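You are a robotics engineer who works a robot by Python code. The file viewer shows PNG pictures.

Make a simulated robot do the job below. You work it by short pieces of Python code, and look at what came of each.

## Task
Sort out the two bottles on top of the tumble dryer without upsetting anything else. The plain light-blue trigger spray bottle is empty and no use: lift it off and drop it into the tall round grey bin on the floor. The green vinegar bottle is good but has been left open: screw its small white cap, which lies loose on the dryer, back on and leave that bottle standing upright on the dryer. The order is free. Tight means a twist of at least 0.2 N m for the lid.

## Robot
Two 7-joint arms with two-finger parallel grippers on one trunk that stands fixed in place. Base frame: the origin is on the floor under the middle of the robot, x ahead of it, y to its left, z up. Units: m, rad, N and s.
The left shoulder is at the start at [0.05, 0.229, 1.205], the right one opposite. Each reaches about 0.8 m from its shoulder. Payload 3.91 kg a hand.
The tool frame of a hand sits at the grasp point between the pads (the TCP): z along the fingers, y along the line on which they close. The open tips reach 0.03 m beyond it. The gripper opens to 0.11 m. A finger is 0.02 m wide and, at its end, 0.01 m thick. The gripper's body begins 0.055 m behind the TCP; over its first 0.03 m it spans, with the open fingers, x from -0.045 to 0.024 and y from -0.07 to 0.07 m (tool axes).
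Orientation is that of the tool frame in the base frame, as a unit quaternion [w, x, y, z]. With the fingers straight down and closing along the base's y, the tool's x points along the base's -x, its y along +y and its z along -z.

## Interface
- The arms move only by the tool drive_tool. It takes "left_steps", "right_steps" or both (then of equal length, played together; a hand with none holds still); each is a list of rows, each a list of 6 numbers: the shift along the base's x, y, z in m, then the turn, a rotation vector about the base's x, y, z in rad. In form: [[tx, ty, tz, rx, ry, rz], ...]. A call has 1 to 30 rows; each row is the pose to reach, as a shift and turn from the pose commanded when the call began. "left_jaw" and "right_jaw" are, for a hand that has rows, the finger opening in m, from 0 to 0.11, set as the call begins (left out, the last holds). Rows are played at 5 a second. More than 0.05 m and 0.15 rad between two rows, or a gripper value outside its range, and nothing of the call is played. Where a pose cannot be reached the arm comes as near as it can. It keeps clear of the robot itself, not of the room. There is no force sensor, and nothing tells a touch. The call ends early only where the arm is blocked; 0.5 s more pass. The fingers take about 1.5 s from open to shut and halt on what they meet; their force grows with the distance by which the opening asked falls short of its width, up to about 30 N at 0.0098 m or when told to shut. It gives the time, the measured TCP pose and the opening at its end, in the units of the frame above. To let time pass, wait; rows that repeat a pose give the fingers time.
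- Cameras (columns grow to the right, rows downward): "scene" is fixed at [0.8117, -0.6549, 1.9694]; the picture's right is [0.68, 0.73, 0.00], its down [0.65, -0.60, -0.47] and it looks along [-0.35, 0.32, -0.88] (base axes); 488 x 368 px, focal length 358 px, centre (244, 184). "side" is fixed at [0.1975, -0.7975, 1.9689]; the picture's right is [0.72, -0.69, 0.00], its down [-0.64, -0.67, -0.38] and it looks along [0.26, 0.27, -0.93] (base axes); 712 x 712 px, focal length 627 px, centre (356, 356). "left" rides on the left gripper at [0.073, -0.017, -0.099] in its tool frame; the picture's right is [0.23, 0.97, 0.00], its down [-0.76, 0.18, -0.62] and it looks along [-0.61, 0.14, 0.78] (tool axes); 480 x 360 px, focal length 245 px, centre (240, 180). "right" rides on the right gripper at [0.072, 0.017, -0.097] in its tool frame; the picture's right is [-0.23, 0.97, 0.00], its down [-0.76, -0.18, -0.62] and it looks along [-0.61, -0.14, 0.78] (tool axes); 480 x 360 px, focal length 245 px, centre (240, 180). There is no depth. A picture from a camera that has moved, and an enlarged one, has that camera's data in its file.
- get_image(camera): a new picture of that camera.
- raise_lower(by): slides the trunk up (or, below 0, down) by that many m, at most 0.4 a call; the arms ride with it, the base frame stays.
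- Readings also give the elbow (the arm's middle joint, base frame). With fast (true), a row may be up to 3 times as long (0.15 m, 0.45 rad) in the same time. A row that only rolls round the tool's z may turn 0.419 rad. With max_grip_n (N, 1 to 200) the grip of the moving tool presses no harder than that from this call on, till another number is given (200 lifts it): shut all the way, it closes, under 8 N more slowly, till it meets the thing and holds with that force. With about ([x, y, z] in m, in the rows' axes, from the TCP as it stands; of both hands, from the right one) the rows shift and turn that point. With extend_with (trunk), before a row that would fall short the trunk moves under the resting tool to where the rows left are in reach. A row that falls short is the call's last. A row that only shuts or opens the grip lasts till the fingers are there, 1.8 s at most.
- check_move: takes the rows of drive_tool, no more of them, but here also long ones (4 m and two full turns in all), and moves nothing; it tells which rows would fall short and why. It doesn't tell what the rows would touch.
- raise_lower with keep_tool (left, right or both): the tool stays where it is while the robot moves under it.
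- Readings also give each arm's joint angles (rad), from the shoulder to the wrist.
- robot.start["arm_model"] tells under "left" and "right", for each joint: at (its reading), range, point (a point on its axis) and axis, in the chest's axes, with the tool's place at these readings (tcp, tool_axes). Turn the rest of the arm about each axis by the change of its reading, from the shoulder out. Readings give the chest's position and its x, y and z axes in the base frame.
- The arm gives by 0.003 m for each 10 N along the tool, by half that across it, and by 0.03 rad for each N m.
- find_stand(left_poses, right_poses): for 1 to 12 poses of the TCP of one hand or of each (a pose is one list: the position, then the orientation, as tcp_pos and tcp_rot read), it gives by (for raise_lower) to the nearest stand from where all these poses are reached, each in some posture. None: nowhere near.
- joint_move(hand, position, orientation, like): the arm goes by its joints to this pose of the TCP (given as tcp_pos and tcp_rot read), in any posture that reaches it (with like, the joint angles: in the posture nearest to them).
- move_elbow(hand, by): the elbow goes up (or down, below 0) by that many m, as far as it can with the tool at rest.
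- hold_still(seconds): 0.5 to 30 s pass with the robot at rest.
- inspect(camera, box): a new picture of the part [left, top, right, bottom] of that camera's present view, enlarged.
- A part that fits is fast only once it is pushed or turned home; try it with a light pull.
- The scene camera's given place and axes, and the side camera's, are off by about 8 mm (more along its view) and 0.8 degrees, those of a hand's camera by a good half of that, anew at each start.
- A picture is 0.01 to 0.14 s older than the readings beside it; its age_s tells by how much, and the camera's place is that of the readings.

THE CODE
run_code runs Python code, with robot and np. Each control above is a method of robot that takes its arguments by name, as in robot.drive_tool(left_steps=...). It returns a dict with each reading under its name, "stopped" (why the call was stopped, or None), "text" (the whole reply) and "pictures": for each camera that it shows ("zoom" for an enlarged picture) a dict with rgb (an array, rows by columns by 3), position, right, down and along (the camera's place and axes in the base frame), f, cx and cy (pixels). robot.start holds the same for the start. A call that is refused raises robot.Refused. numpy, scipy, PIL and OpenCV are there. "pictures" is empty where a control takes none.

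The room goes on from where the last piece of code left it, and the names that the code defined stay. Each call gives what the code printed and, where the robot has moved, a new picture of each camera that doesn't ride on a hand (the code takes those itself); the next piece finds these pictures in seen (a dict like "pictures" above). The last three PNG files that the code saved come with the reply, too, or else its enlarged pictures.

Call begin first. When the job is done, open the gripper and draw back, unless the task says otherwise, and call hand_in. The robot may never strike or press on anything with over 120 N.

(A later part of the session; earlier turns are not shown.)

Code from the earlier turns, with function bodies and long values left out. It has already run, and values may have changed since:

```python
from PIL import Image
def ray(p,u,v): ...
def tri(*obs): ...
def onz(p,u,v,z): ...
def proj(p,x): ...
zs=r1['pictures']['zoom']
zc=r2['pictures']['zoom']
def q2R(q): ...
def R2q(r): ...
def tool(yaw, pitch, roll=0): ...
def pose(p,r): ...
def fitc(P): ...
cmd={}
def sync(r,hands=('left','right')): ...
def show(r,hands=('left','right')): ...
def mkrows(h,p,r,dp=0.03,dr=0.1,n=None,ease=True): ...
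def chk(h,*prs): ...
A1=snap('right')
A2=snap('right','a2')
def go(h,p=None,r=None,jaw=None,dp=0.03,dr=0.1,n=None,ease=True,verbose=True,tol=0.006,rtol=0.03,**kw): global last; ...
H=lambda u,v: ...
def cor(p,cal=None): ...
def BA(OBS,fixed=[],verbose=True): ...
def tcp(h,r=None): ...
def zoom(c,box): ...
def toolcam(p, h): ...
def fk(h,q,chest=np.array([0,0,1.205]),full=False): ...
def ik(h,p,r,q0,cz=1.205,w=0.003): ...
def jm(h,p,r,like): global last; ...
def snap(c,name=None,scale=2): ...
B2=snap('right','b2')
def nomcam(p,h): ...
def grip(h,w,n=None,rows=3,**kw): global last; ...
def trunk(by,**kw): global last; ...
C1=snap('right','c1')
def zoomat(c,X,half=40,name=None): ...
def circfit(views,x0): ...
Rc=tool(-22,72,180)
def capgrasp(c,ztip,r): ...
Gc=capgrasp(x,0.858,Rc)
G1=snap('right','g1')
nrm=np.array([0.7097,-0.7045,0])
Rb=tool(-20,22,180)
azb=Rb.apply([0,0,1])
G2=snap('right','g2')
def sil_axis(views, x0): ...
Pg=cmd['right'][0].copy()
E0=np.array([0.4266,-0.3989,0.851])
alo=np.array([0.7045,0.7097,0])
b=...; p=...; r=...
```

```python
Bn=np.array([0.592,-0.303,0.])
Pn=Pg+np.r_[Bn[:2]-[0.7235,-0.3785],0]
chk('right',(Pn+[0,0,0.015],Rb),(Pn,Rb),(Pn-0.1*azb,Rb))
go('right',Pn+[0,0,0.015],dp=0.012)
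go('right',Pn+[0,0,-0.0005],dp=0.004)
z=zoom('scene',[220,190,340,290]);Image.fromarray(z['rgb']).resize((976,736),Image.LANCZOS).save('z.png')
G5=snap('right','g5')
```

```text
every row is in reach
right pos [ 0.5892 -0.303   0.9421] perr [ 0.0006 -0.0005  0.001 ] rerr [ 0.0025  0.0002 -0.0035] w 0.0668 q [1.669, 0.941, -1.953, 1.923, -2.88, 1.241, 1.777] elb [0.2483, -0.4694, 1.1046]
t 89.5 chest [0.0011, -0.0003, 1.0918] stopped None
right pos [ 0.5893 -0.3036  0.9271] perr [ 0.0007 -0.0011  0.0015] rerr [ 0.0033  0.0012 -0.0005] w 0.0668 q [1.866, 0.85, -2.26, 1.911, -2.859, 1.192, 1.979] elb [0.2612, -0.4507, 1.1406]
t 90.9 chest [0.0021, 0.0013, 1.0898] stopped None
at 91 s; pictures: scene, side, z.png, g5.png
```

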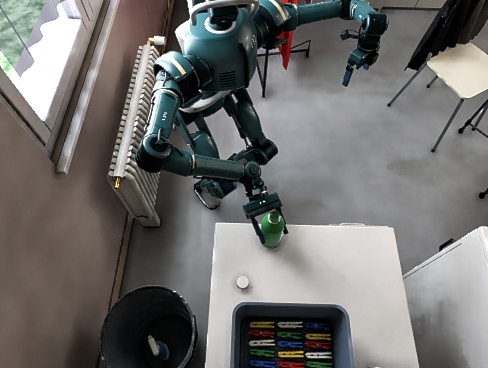

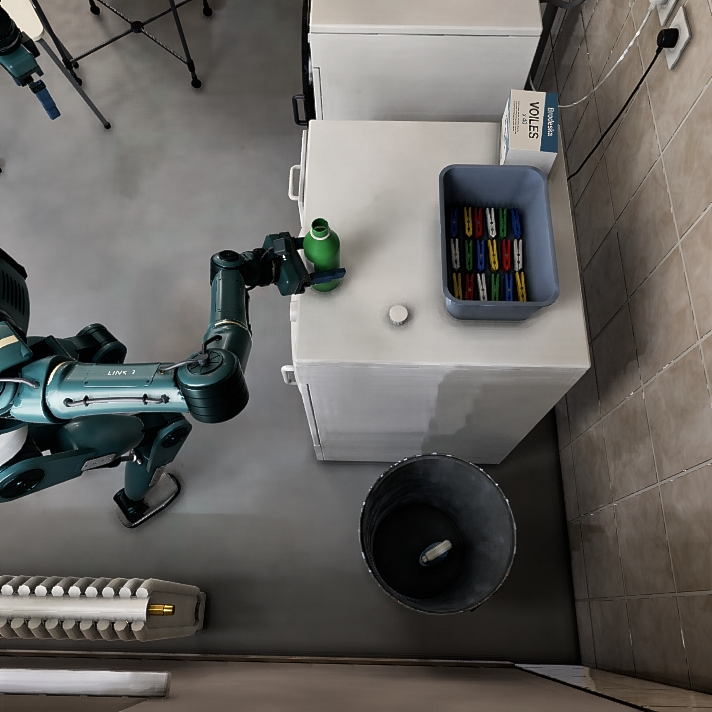

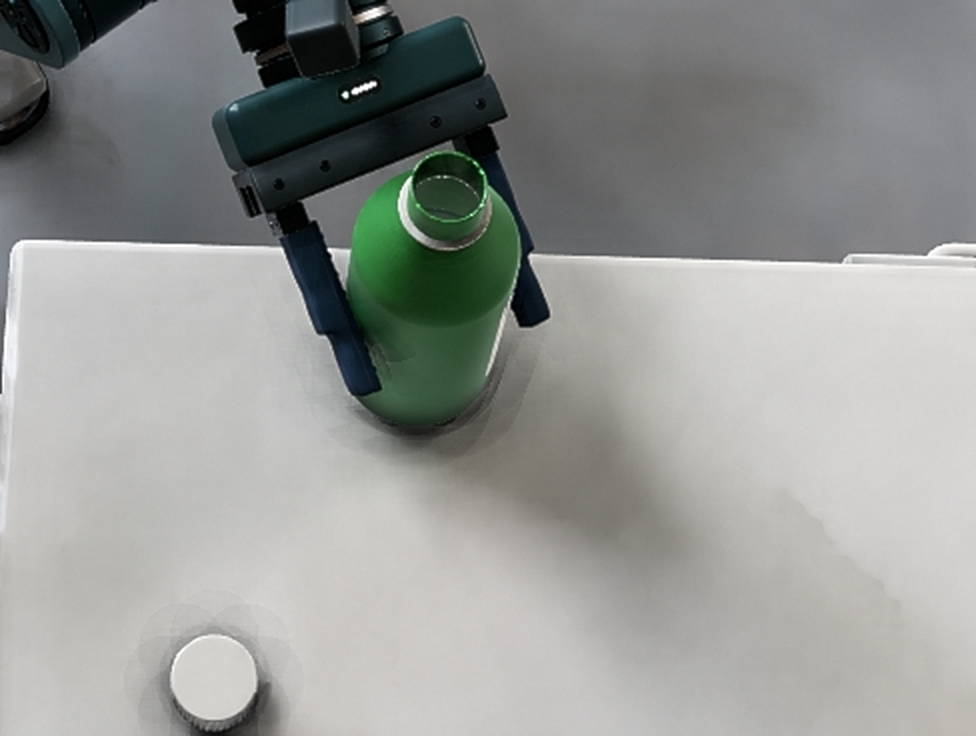

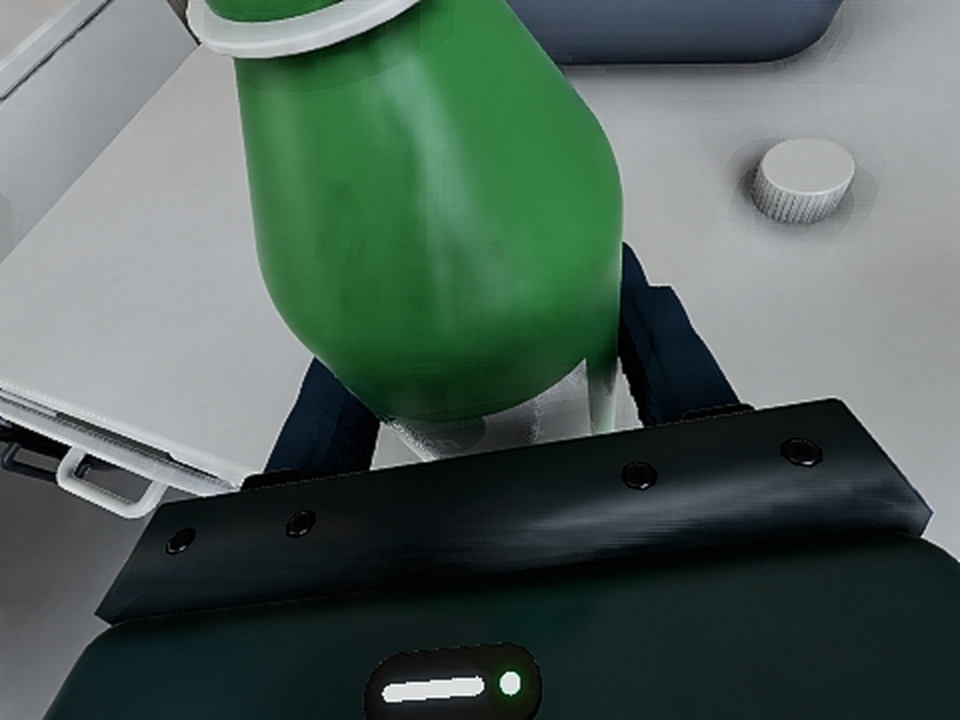

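```python
grip('right',0.072,rows=3)
grip('right',0.11,rows=5)
chk('right',(Pn-0.08*azb,tool(-20,30,180)),([0.48,-0.30,1.03],tool(-20,40,180)))
go('right',Pn-0.08*azb,tool(-20,30,180),dp=0.015)
G6=snap('right','g6')
```

```text
right pos [ 0.5894 -0.3028  0.9254] perr [ 0.0008 -0.0003 -0.0002] rerr [ 0.0033  0.0012 -0.0005] w 0.0719 q [1.862, 0.848, -2.258, 1.913, -2.861, 1.194, 1.981] elb [0.2608, -0.4518, 1.1366]
t 91.8 chest [0.0019, 0.0014, 1.0899] stopped None
right pos [ 0.5886 -0.3022  0.9264] perr [0.     0.0003 0.0008] rerr [ 0.0033  0.0012 -0.0005] w 0.1103 q [1.862, 0.848, -2.258, 1.909, -2.861, 1.192, 1.979] elb [0.2608, -0.4518, 1.1366]
t 93.6 chest [0.0019, 0.0014, 1.0899] stopped None
every row is in reach
right pos [ 0.5194 -0.2778  0.9572] perr [ 0.0005 -0.0006  0.0011] rerr [ 0.0052 -0.0064  0.0046] w 0.1103 q [2.005, 0.93, -2.234, 2.185, -2.635, 1.326, 1.895] elb [0.2361, -0.468, 1.1637]
t 95.9 chest [-0.0006, -0.0, 1.0925] stopped None
at 96 s; pictures: scene, side, g6.png
```

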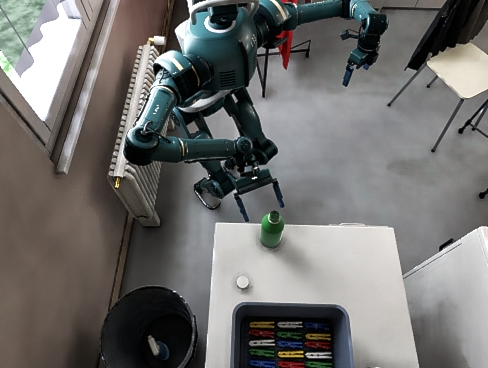

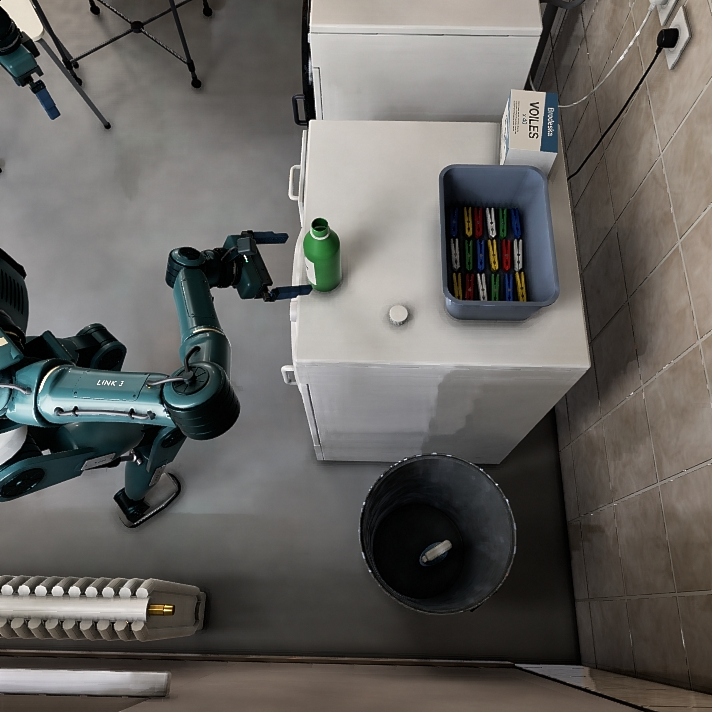

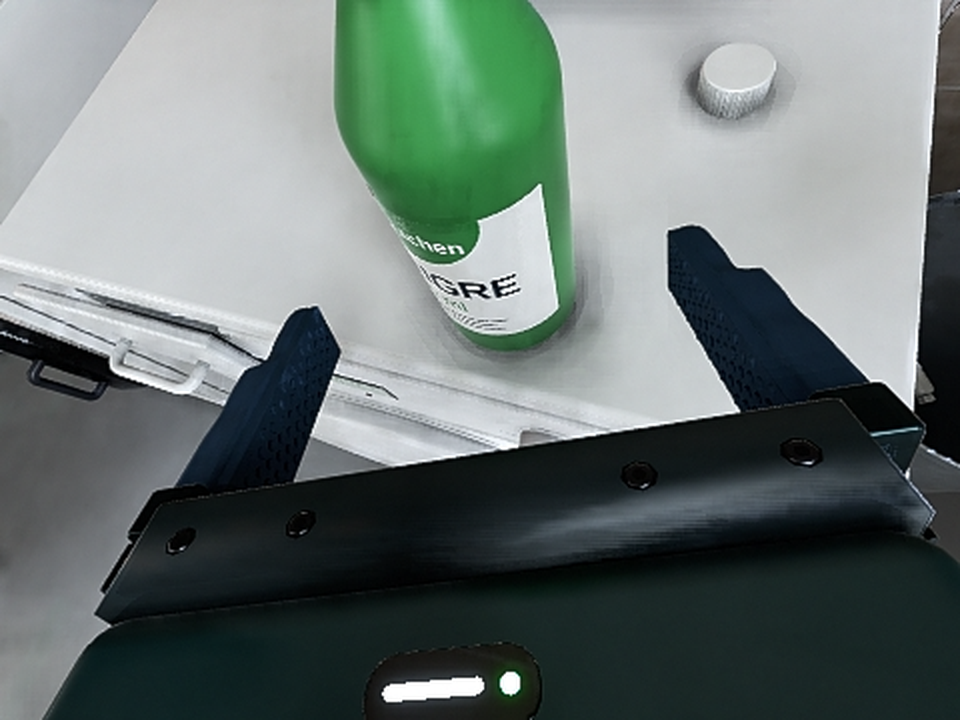

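```python
W=[([0.45,-0.28,1.02],tool(-20,40,180)),([0.45,-0.48,1.02],tool(-25,50,180)),([0.58,-0.49,0.96],tool(-22,68,180)),(Gc+[0,0,0.035],Rc)]
chk('right',*W)
for p,r in W: go('right',p,r,dp=0.025,jaw=0.065)
K1=snap('right','k1')
K1z=zoomat('right',[0.635,-0.4687,0.862],half=60,name='k1z')
```

```text
every row is in reach
right pos [ 0.4497 -0.2794  1.0201] perr [-0.0003  0.0006  0.0001] rerr [0.0034 0.002  0.    ] w 0.0655 q [2.262, 1.091, -2.131, 2.367, -2.189, 1.422, 1.662] elb [0.1785, -0.4992, 1.1874]
t 97.3 chest [-0.0012, 0.0001, 1.0925] stopped None
right pos [ 0.45   -0.4811  1.0199] perr [ 0.     -0.0011 -0.0001] rerr [ 0.005  -0.0035 -0.0034] w 0.0655 q [2.285, 1.578, -2.04, 2.018, -2.004, 1.34, 0.895] elb [0.0671, -0.5411, 1.0968]
t 100.2 chest [-0.0011, 0.0001, 1.0925] stopped None
right pos [ 0.5803 -0.4897  0.9588] perr [ 0.0003  0.0003 -0.0012] rerr [ 0.0007  0.0022 -0.0077] w 0.0655 q [1.991, 1.021, -2.105, 1.227, -1.517, 1.161, 0.579] elb [0.2188, -0.4846, 1.1539]
t 102.4 chest [-0.0007, -0.0009, 1.0925] stopped None
right pos [ 0.6285 -0.4668  0.921 ] perr [ 0.0007 -0.0009 -0.0005] rerr [ 0.004   0.0042 -0.0089] w 0.0655 q [1.803, 0.792, -2.051, 0.89, -1.381, 1.155, 0.466] elb [0.277, -0.4353, 1.1382]
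t 103.5 chest [-0.0006, -0.0008, 1.0925] stopped None
at 104 s; pictures: scene, side, k1.png, k1z.png
```

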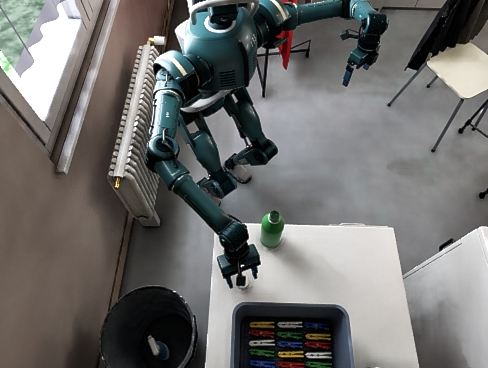

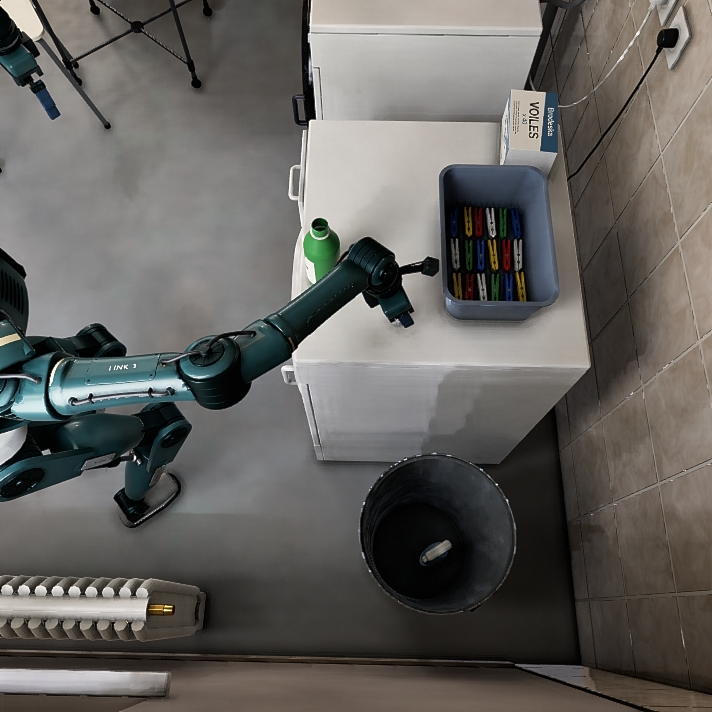

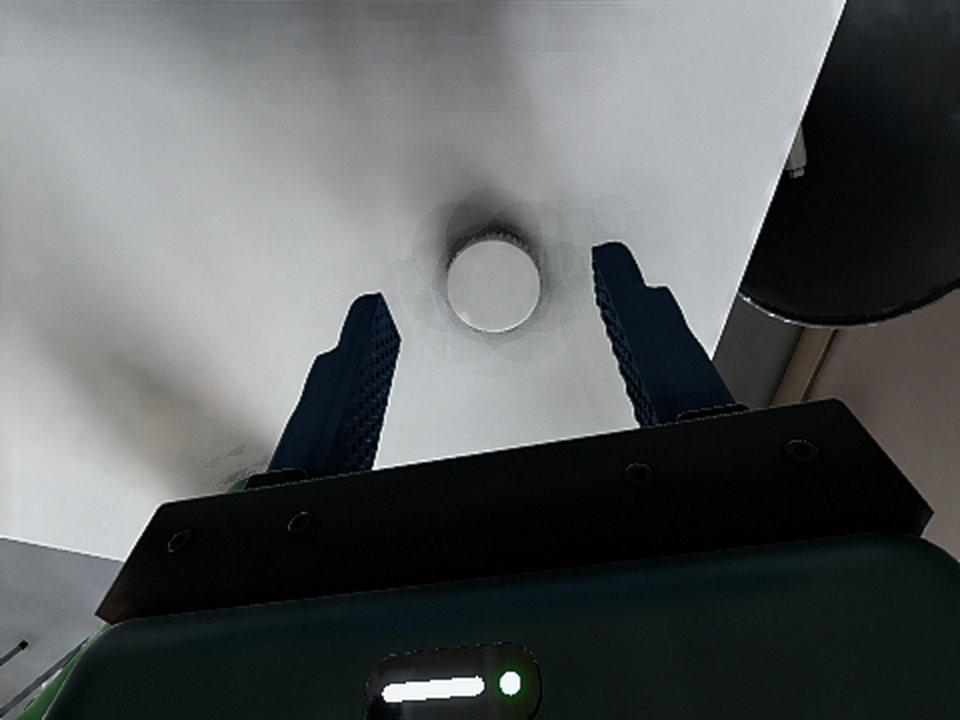

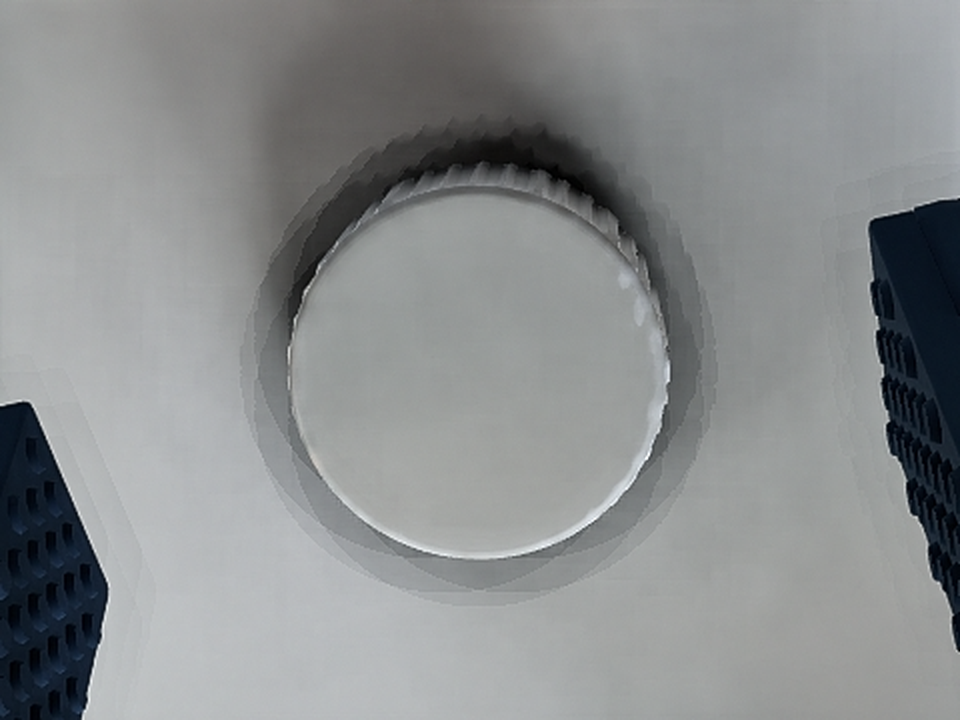

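```python
pk=[(290,372),(480,186),(667,375),(480,558),(347,240),(612,242),(612,505),(346,503)]
print(fitc([onz(cor(K1z),*H(*a),0.8674) for a in pk]))
go('right',Gc,Rc,dp=0.008)
K2=zoomat('right',[0.635,-0.4687,0.862],half=60,name='k2')
grip('right',0.0,7,rows=7)
grip('right',0.0,15,rows=2)
K3=zoomat('right',[0.635,-0.4687,0.862],half=60,name='k3')
go('right',Gc+[0,0,0.015],Rc,dp=0.006)
K4=zoomat('right',[0.635,-0.4687,0.877],half=60,name='k4')
```

```text
(array([ 0.6346, -0.4687]), np.float64(0.017388058258085287))
right pos [ 0.6286 -0.4661  0.8864] perr [ 0.0008 -0.0002 -0.0001] rerr [ 0.0052  0.002  -0.0066] w 0.0655 q [1.737, 0.792, -2.051, 0.892, -1.389, 1.087, 0.478] elb [0.2808, -0.4362, 1.1217]
t 105.2 chest [-0.0006, -0.0008, 1.0925] stopped None
right pos [ 0.6286 -0.4659  0.8864] perr [ 0.0008 -0.     -0.0001] rerr [ 0.0052  0.002  -0.0066] w 0.0349 q [1.737, 0.792, -2.051, 0.892, -1.389, 1.087, 0.478] elb [0.2808, -0.4362, 1.1217]
t 109.0 chest [-0.0006, -0.0008, 1.0925] stopped None
right pos [ 0.6286 -0.4659  0.8864] perr [ 0.0008 -0.     -0.0001] rerr [ 0.0052  0.002  -0.0066] w 0.0346 q [1.737, 0.792, -2.051, 0.892, -1.389, 1.087, 0.478] elb [0.2808, -0.4362, 1.1217]
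t 109.5 chest [-0.0006, -0.0008, 1.0925] stopped None
right pos [ 0.6281 -0.4665  0.9013] perr [ 0.0003 -0.0006 -0.0002] rerr [ 0.0052  0.002  -0.0066] w 0.0343 q [1.765, 0.796, -2.046, 0.897, -1.391, 1.117, 0.478] elb [0.2774, -0.4364, 1.1288]
t 110.6 chest [-0.0006, -0.0008, 1.0924] stopped None
at 111 s; pictures: scene, side, k2.png, k3.png, k4.png
```

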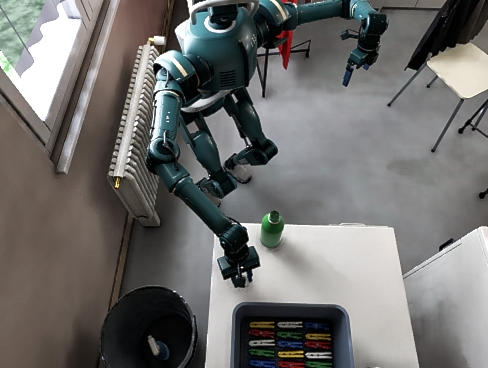

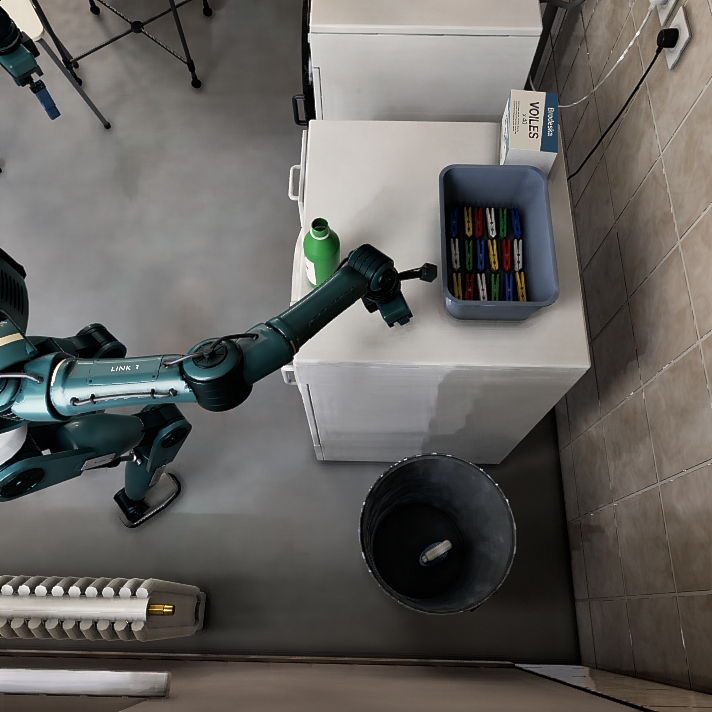

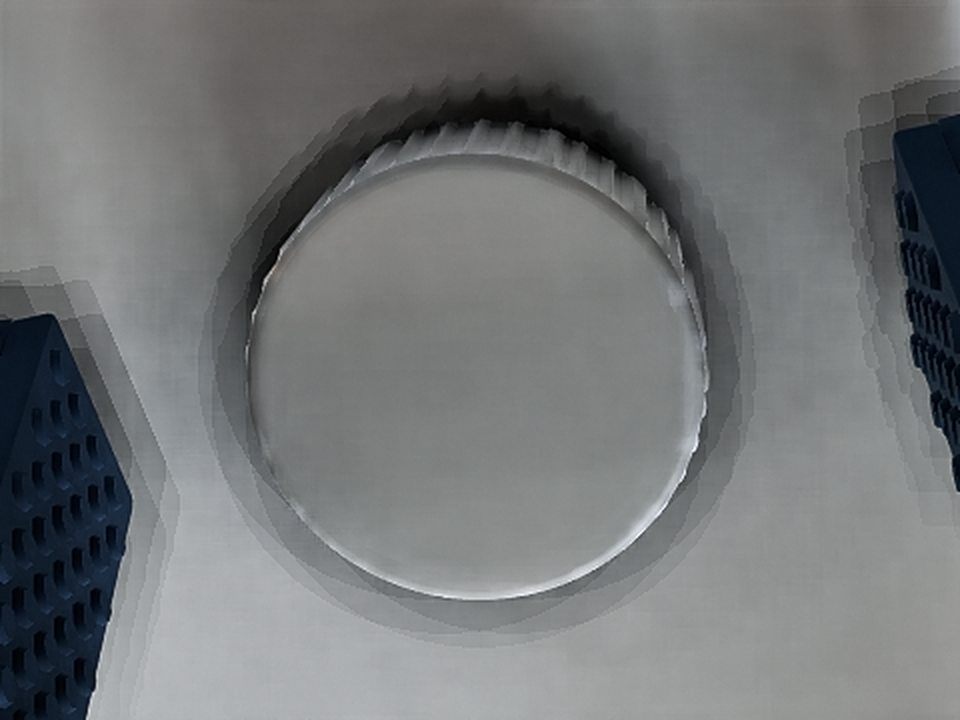

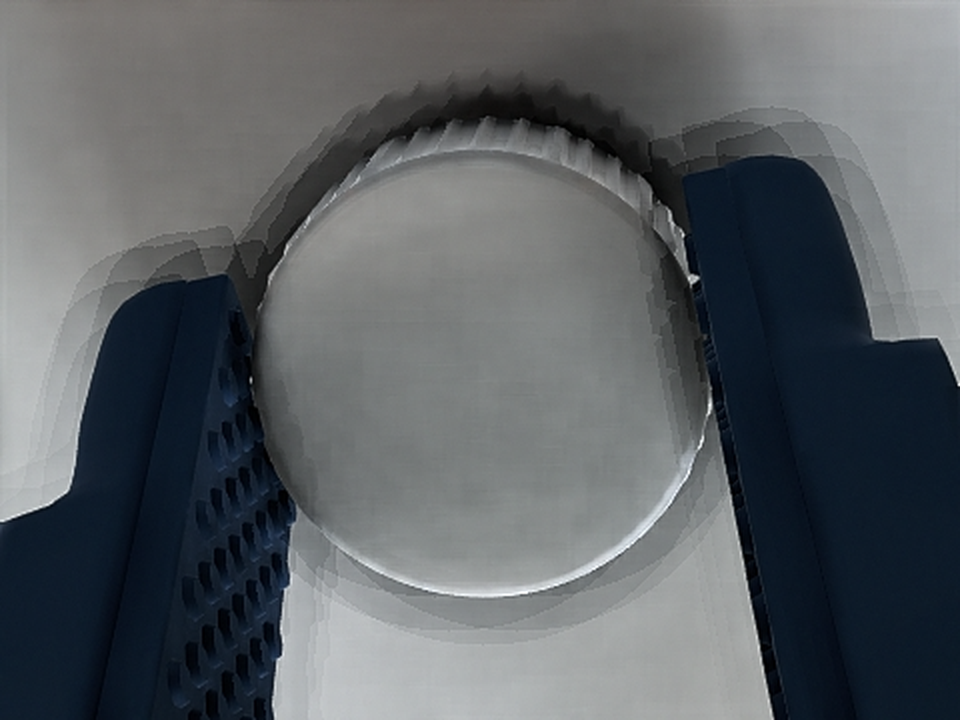

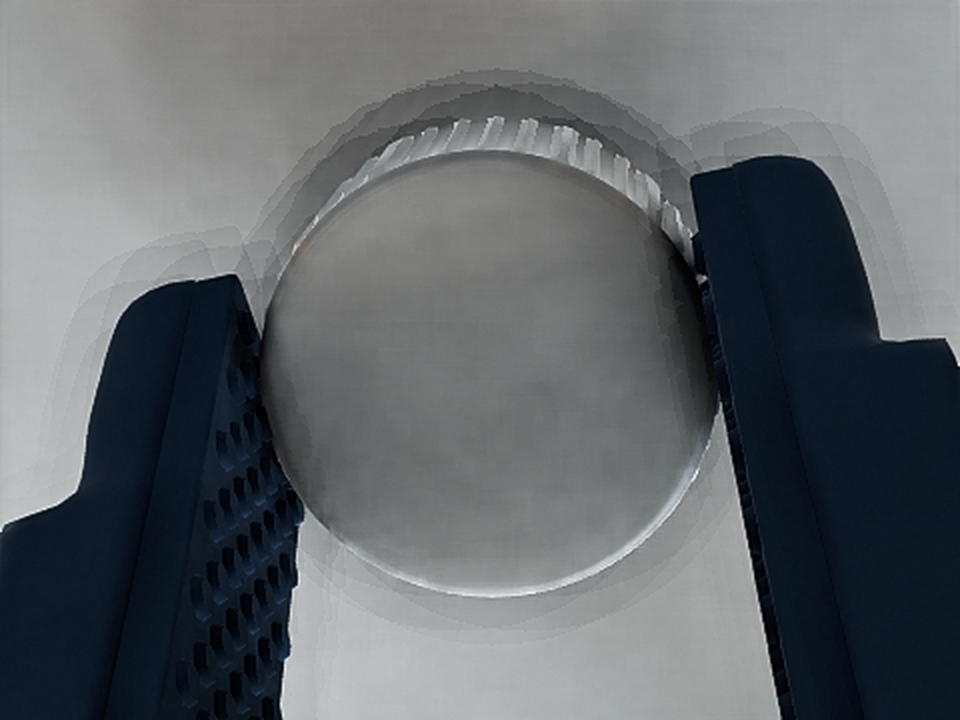

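```python
Cn=np.array([0.555,-0.445]);Gn=Gc+np.r_[Cn-[0.6347,-0.4687],0]
Rv=tool(-22,90,180)
chk('right',(Gn+[0,0,0.015],Rc),(Gn,Rc),(Gn+[0,0,0.04],Rc),(np.r_[Cn,0.92],Rv),(np.r_[Cn,0.885],Rv))
go('right',Gn+[0,0,0.015],dp=0.015)
go('right',Gn+[0,0,-0.0003],dp=0.005)
grip('right',0.06,rows=5)
go('right',Gn+[0,0,0.035],dp=0.012)
go('right',np.r_[Cn,0.915],Rv,dp=0.012,dr=0.07)
K5=zoomat('right',np.r_[Cn,0.862],half=60,name='k5')
```

```text
every row is in reach
right pos [ 0.5494 -0.443   0.9016] perr [ 0.0013 -0.0008  0.0001] rerr [ 0.0072  0.0016 -0.0063] w 0.0343 q [1.93, 1.066, -2.124, 1.447, -1.585, 1.127, 0.773] elb [0.2066, -0.4917, 1.1388]
t 112.6 chest [-0.0006, -0.0009, 1.0927] stopped None
right pos [ 0.5479 -0.4424  0.8866] perr [-0.0002 -0.0002  0.0004] rerr [ 0.0052  0.002  -0.0066] w 0.0343 q [1.899, 1.065, -2.129, 1.443, -1.597, 1.094, 0.782] elb [0.2112, -0.4922, 1.1369]
t 113.9 chest [-0.0006, -0.0008, 1.0927] stopped None
right pos [ 0.5479 -0.4424  0.8866] perr [-0.0002 -0.0002  0.0004] rerr [ 0.0052  0.002  -0.0066] w 0.0596 q [1.897, 1.065, -2.129, 1.443, -1.597, 1.094, 0.782] elb [0.2112, -0.4922, 1.1369]
t 115.5 chest [-0.0006, -0.0008, 1.0927] stopped None
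right pos [ 0.5488 -0.4432  0.922 ] perr [ 0.0007 -0.001   0.0005] rerr [ 0.0052  0.002  -0.0066] w 0.0596 q [1.957, 1.072, -2.096, 1.443, -1.578, 1.18, 0.757] elb [0.2073, -0.4932, 1.1467]
t 117.0 chest [-0.0006, -0.0008, 1.0927] stopped None
right pos [ 0.5562 -0.4461  0.9162] perr [ 0.0012 -0.0011  0.0012] rerr [-0.0012  0.0043 -0.0065] w 0.0596 q [1.838, 0.873, -2.042, 1.03, -1.286, 1.44, 0.487] elb [0.2569, -0.4555, 1.143]
t 118.7 chest [-0.0006, -0.0007, 1.0927] stopped None
at 119 s; pictures: scene, side, k5.png
```

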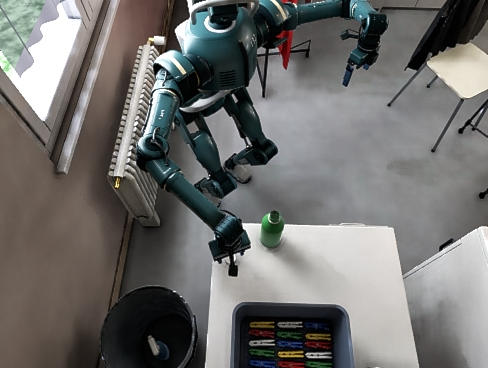

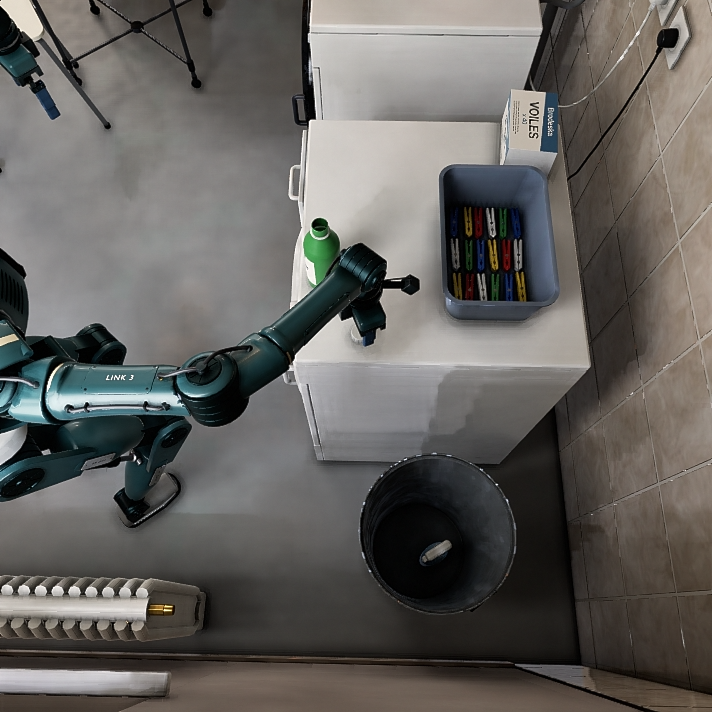

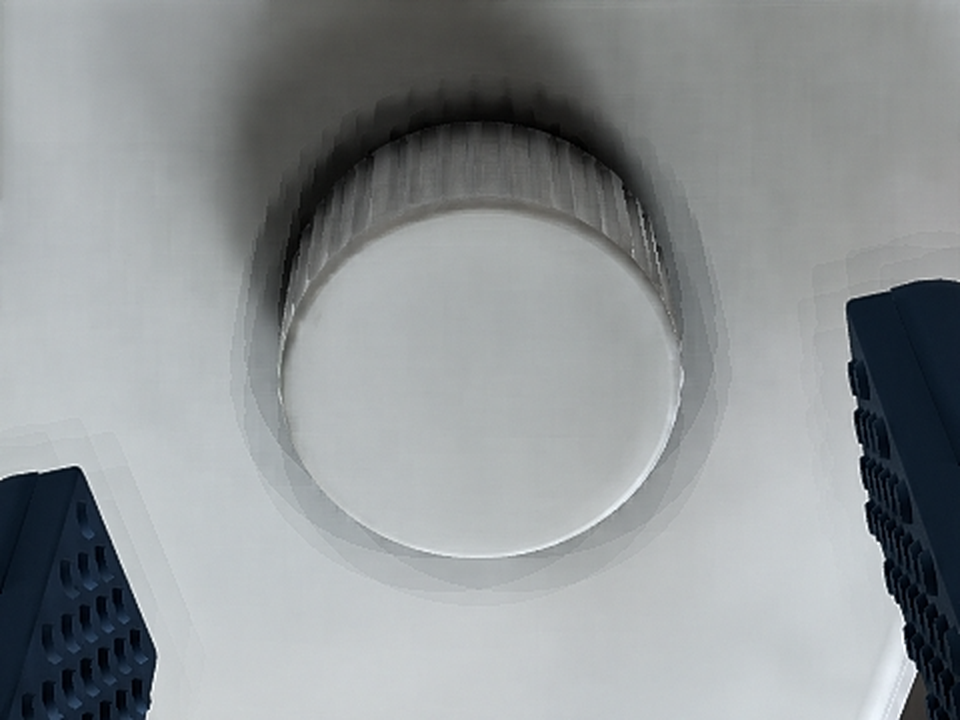

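```python
pk=[(281,380),(480,197),(682,370),(480,558),(340,250),(625,252),(620,507),(342,510)]
c5,r5=fitc([onz(cor(K5),*H(*a),0.8674) for a in pk]);print(c5,r5)
for zb_ in (0.849,0.851,0.853): print(zb_,[round(1000*np.linalg.norm(onz(cor(K5),*H(*a),zb_)[:2]-c5),1) for a in [(480,122),(370,155),(600,160)]])
Cn=c5
Rv2=tool(-22,90,270)
go('right',np.r_[Cn,0.915],Rv2,dr=0.14)
K6=zoomat('right',np.r_[Cn,0.862],half=60,name='k6')
go('right',np.r_[Cn,0.8855],Rv2,dp=0.008)
K7=zoomat('right',np.r_[Cn,0.862],half=60,name='k7')
grip('right',0.0,6,rows=6)
K8=zoomat('right',np.r_[Cn,0.862],half=60,name='k8')
```

```text
[ 0.5547 -0.4452] 0.017680232456241403
0.849 [np.float64(17.0), np.float64(17.1), np.float64(17.3)]
0.851 [np.float64(17.8), np.float64(17.8), np.float64(17.9)]
0.853 [np.float64(18.5), np.float64(18.4), np.float64(18.4)]
right pos [ 0.5557 -0.4459  0.9159] perr [ 0.001  -0.0007  0.0009] rerr [ 0.0022 -0.0033 -0.0075] w 0.0596 q [1.888, 0.864, -2.138, 1.042, -1.225, 1.4, 2.053] elb [0.2554, -0.4528, 1.1496]
t 122.3 chest [-0.0002, 0.0011, 1.092] stopped None
right pos [ 0.5546 -0.4462  0.8863] perr [-0.0001 -0.001   0.0008] rerr [ 0.0034 -0.005  -0.0047] w 0.0596 q [1.831, 0.866, -2.138, 1.044, -1.232, 1.342, 2.051] elb [0.259, -0.4567, 1.1373]
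t 124.0 chest [-0.0002, 0.0011, 1.092] stopped None
right pos [ 0.5548 -0.4461  0.8864] perr [ 0.0001 -0.0009  0.0009] rerr [ 0.0034 -0.005  -0.0047] w 0.0354 q [1.831, 0.866, -2.138, 1.044, -1.232, 1.342, 2.051] elb [0.2617, -0.4552, 1.1366]
t 127.1 chest [-0.0002, 0.0011, 1.092] stopped None
at 127 s; pictures: scene, side, k6.png, k7.png, k8.png
```

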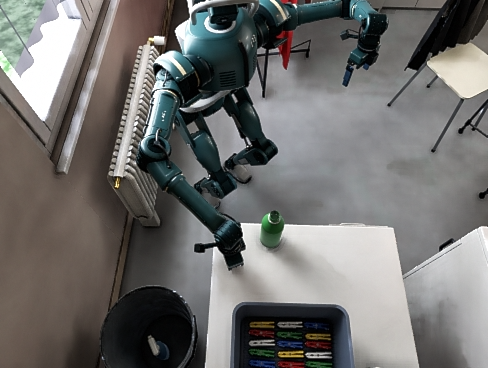

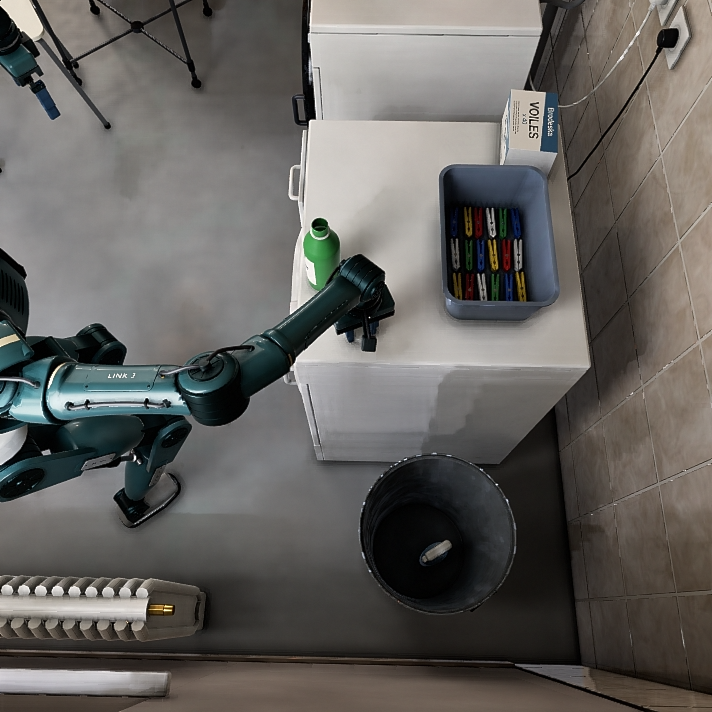

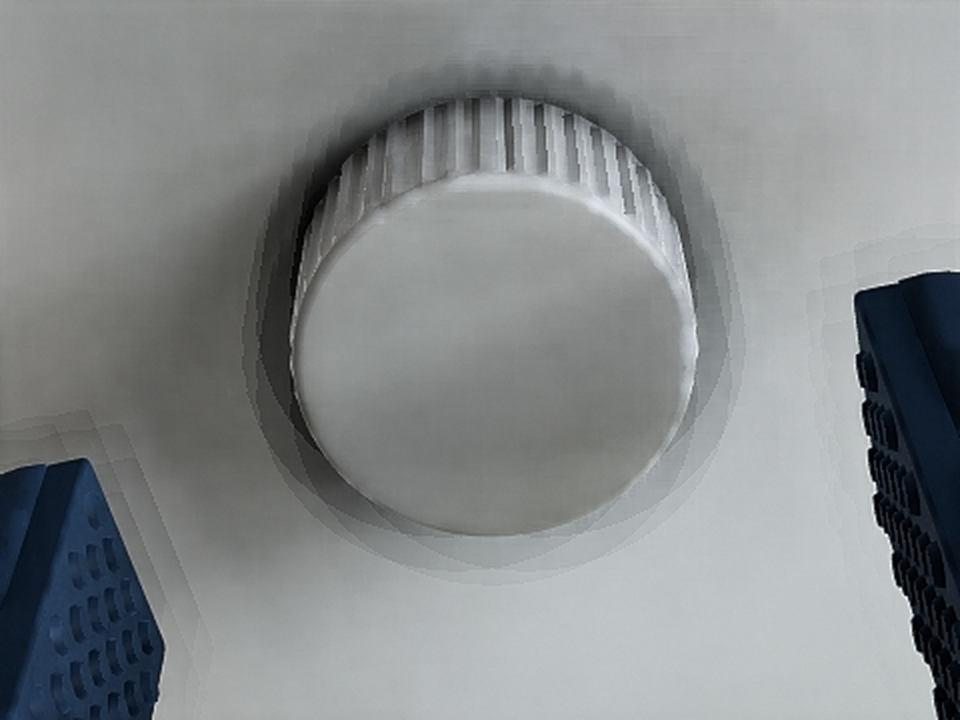

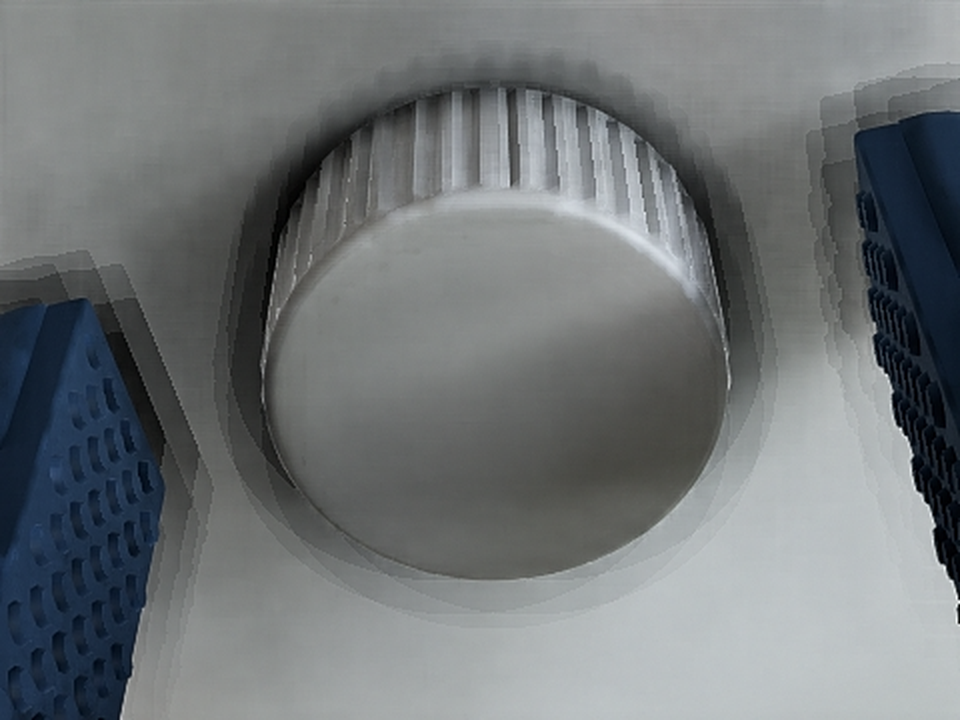

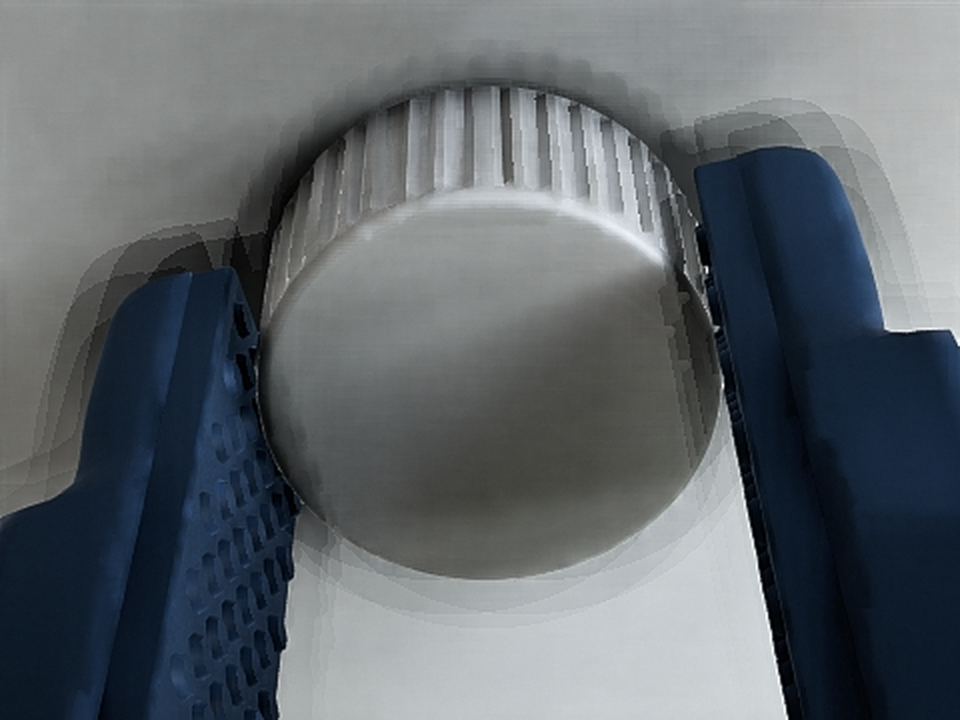

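```python
grip('right',0.055,rows=3)
go('right',np.r_[Cn,0.8855],Rv,dr=0.14)
go('right',np.r_[Cn,0.8843],Rv,n=2)
K9=zoomat('right',np.r_[Cn,0.862],half=60,name='k9')
grip('right',0.0,6,rows=6)
grip('right',0.0,18,rows=2)
K10=zoom('right',[170,100,330,220]);Image.fromarray(K10['rgb']).resize((960,720),Image.LANCZOS).save('k10.png')
K10tcp=tcp('right')
go('right',np.r_[Cn,0.93],Rv,dp=0.01)
K11=zoom('right',[170,100,330,220]);Image.fromarray(K11['rgb']).resize((960,720),Image.LANCZOS).save('k11.png')
```

```text
right pos [ 0.5548 -0.4461  0.8864] perr [ 0.0001 -0.0009  0.0009] rerr [ 0.0034 -0.005  -0.0047] w 0.0552 q [1.831, 0.866, -2.138, 1.044, -1.232, 1.342, 2.051] elb [0.2617, -0.4552, 1.1366]
t 128.3 chest [-0.0002, 0.0011, 1.092] stopped None
right pos [ 0.5546 -0.446   0.8866] perr [-0.0001 -0.0008  0.0011] rerr [ 0.0031  0.0055 -0.0002] w 0.0552 q [1.78, 0.876, -2.035, 1.031, -1.295, 1.389, 0.485] elb [0.2585, -0.4547, 1.1285]
t 132.0 chest [-0.0002, 0.0011, 1.0918] stopped None
right pos [ 0.5547 -0.4461  0.8862] perr [ 0.     -0.0009  0.0019] rerr [ 0.0031  0.0055 -0.0026] w 0.0552 q [1.777, 0.876, -2.035, 1.033, -1.295, 1.386, 0.485] elb [0.2581, -0.4566, 1.1233]
t 132.4 chest [-0.0002, 0.0011, 1.0918] stopped None
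right pos [ 0.5546 -0.4462  0.886 ] perr [-0.0001 -0.001   0.0017] rerr [ 0.0031  0.0055 -0.0026] w 0.0349 q [1.777, 0.878, -2.035, 1.033, -1.295, 1.386, 0.485] elb [0.2581, -0.4566, 1.1233]
t 135.2 chest [-0.0002, 0.0011, 1.0918] stopped None
right pos [ 0.5546 -0.4462  0.886 ] perr [-0.0001 -0.001   0.0017] rerr [ 0.0031  0.0055 -0.0026] w 0.0345 q [1.777, 0.878, -2.035, 1.033, -1.295, 1.386, 0.485] elb [0.2581, -0.4566, 1.1233]
t 135.7 chest [-0.0002, 0.0011, 1.0918] stopped None
right pos [ 0.5547 -0.4461  0.9305] perr [ 0.     -0.0009  0.0005] rerr [ 0.0031  0.0055 -0.0026] w 0.0347 q [1.864, 0.873, -2.04, 1.026, -1.281, 1.47, 0.482] elb [0.255, -0.4546, 1.1452]
t 137.6 chest [0.0002, -0.0002, 1.0939] stopped None
at 138 s; pictures: scene, side, k9.png, k10.png, k11.png
```

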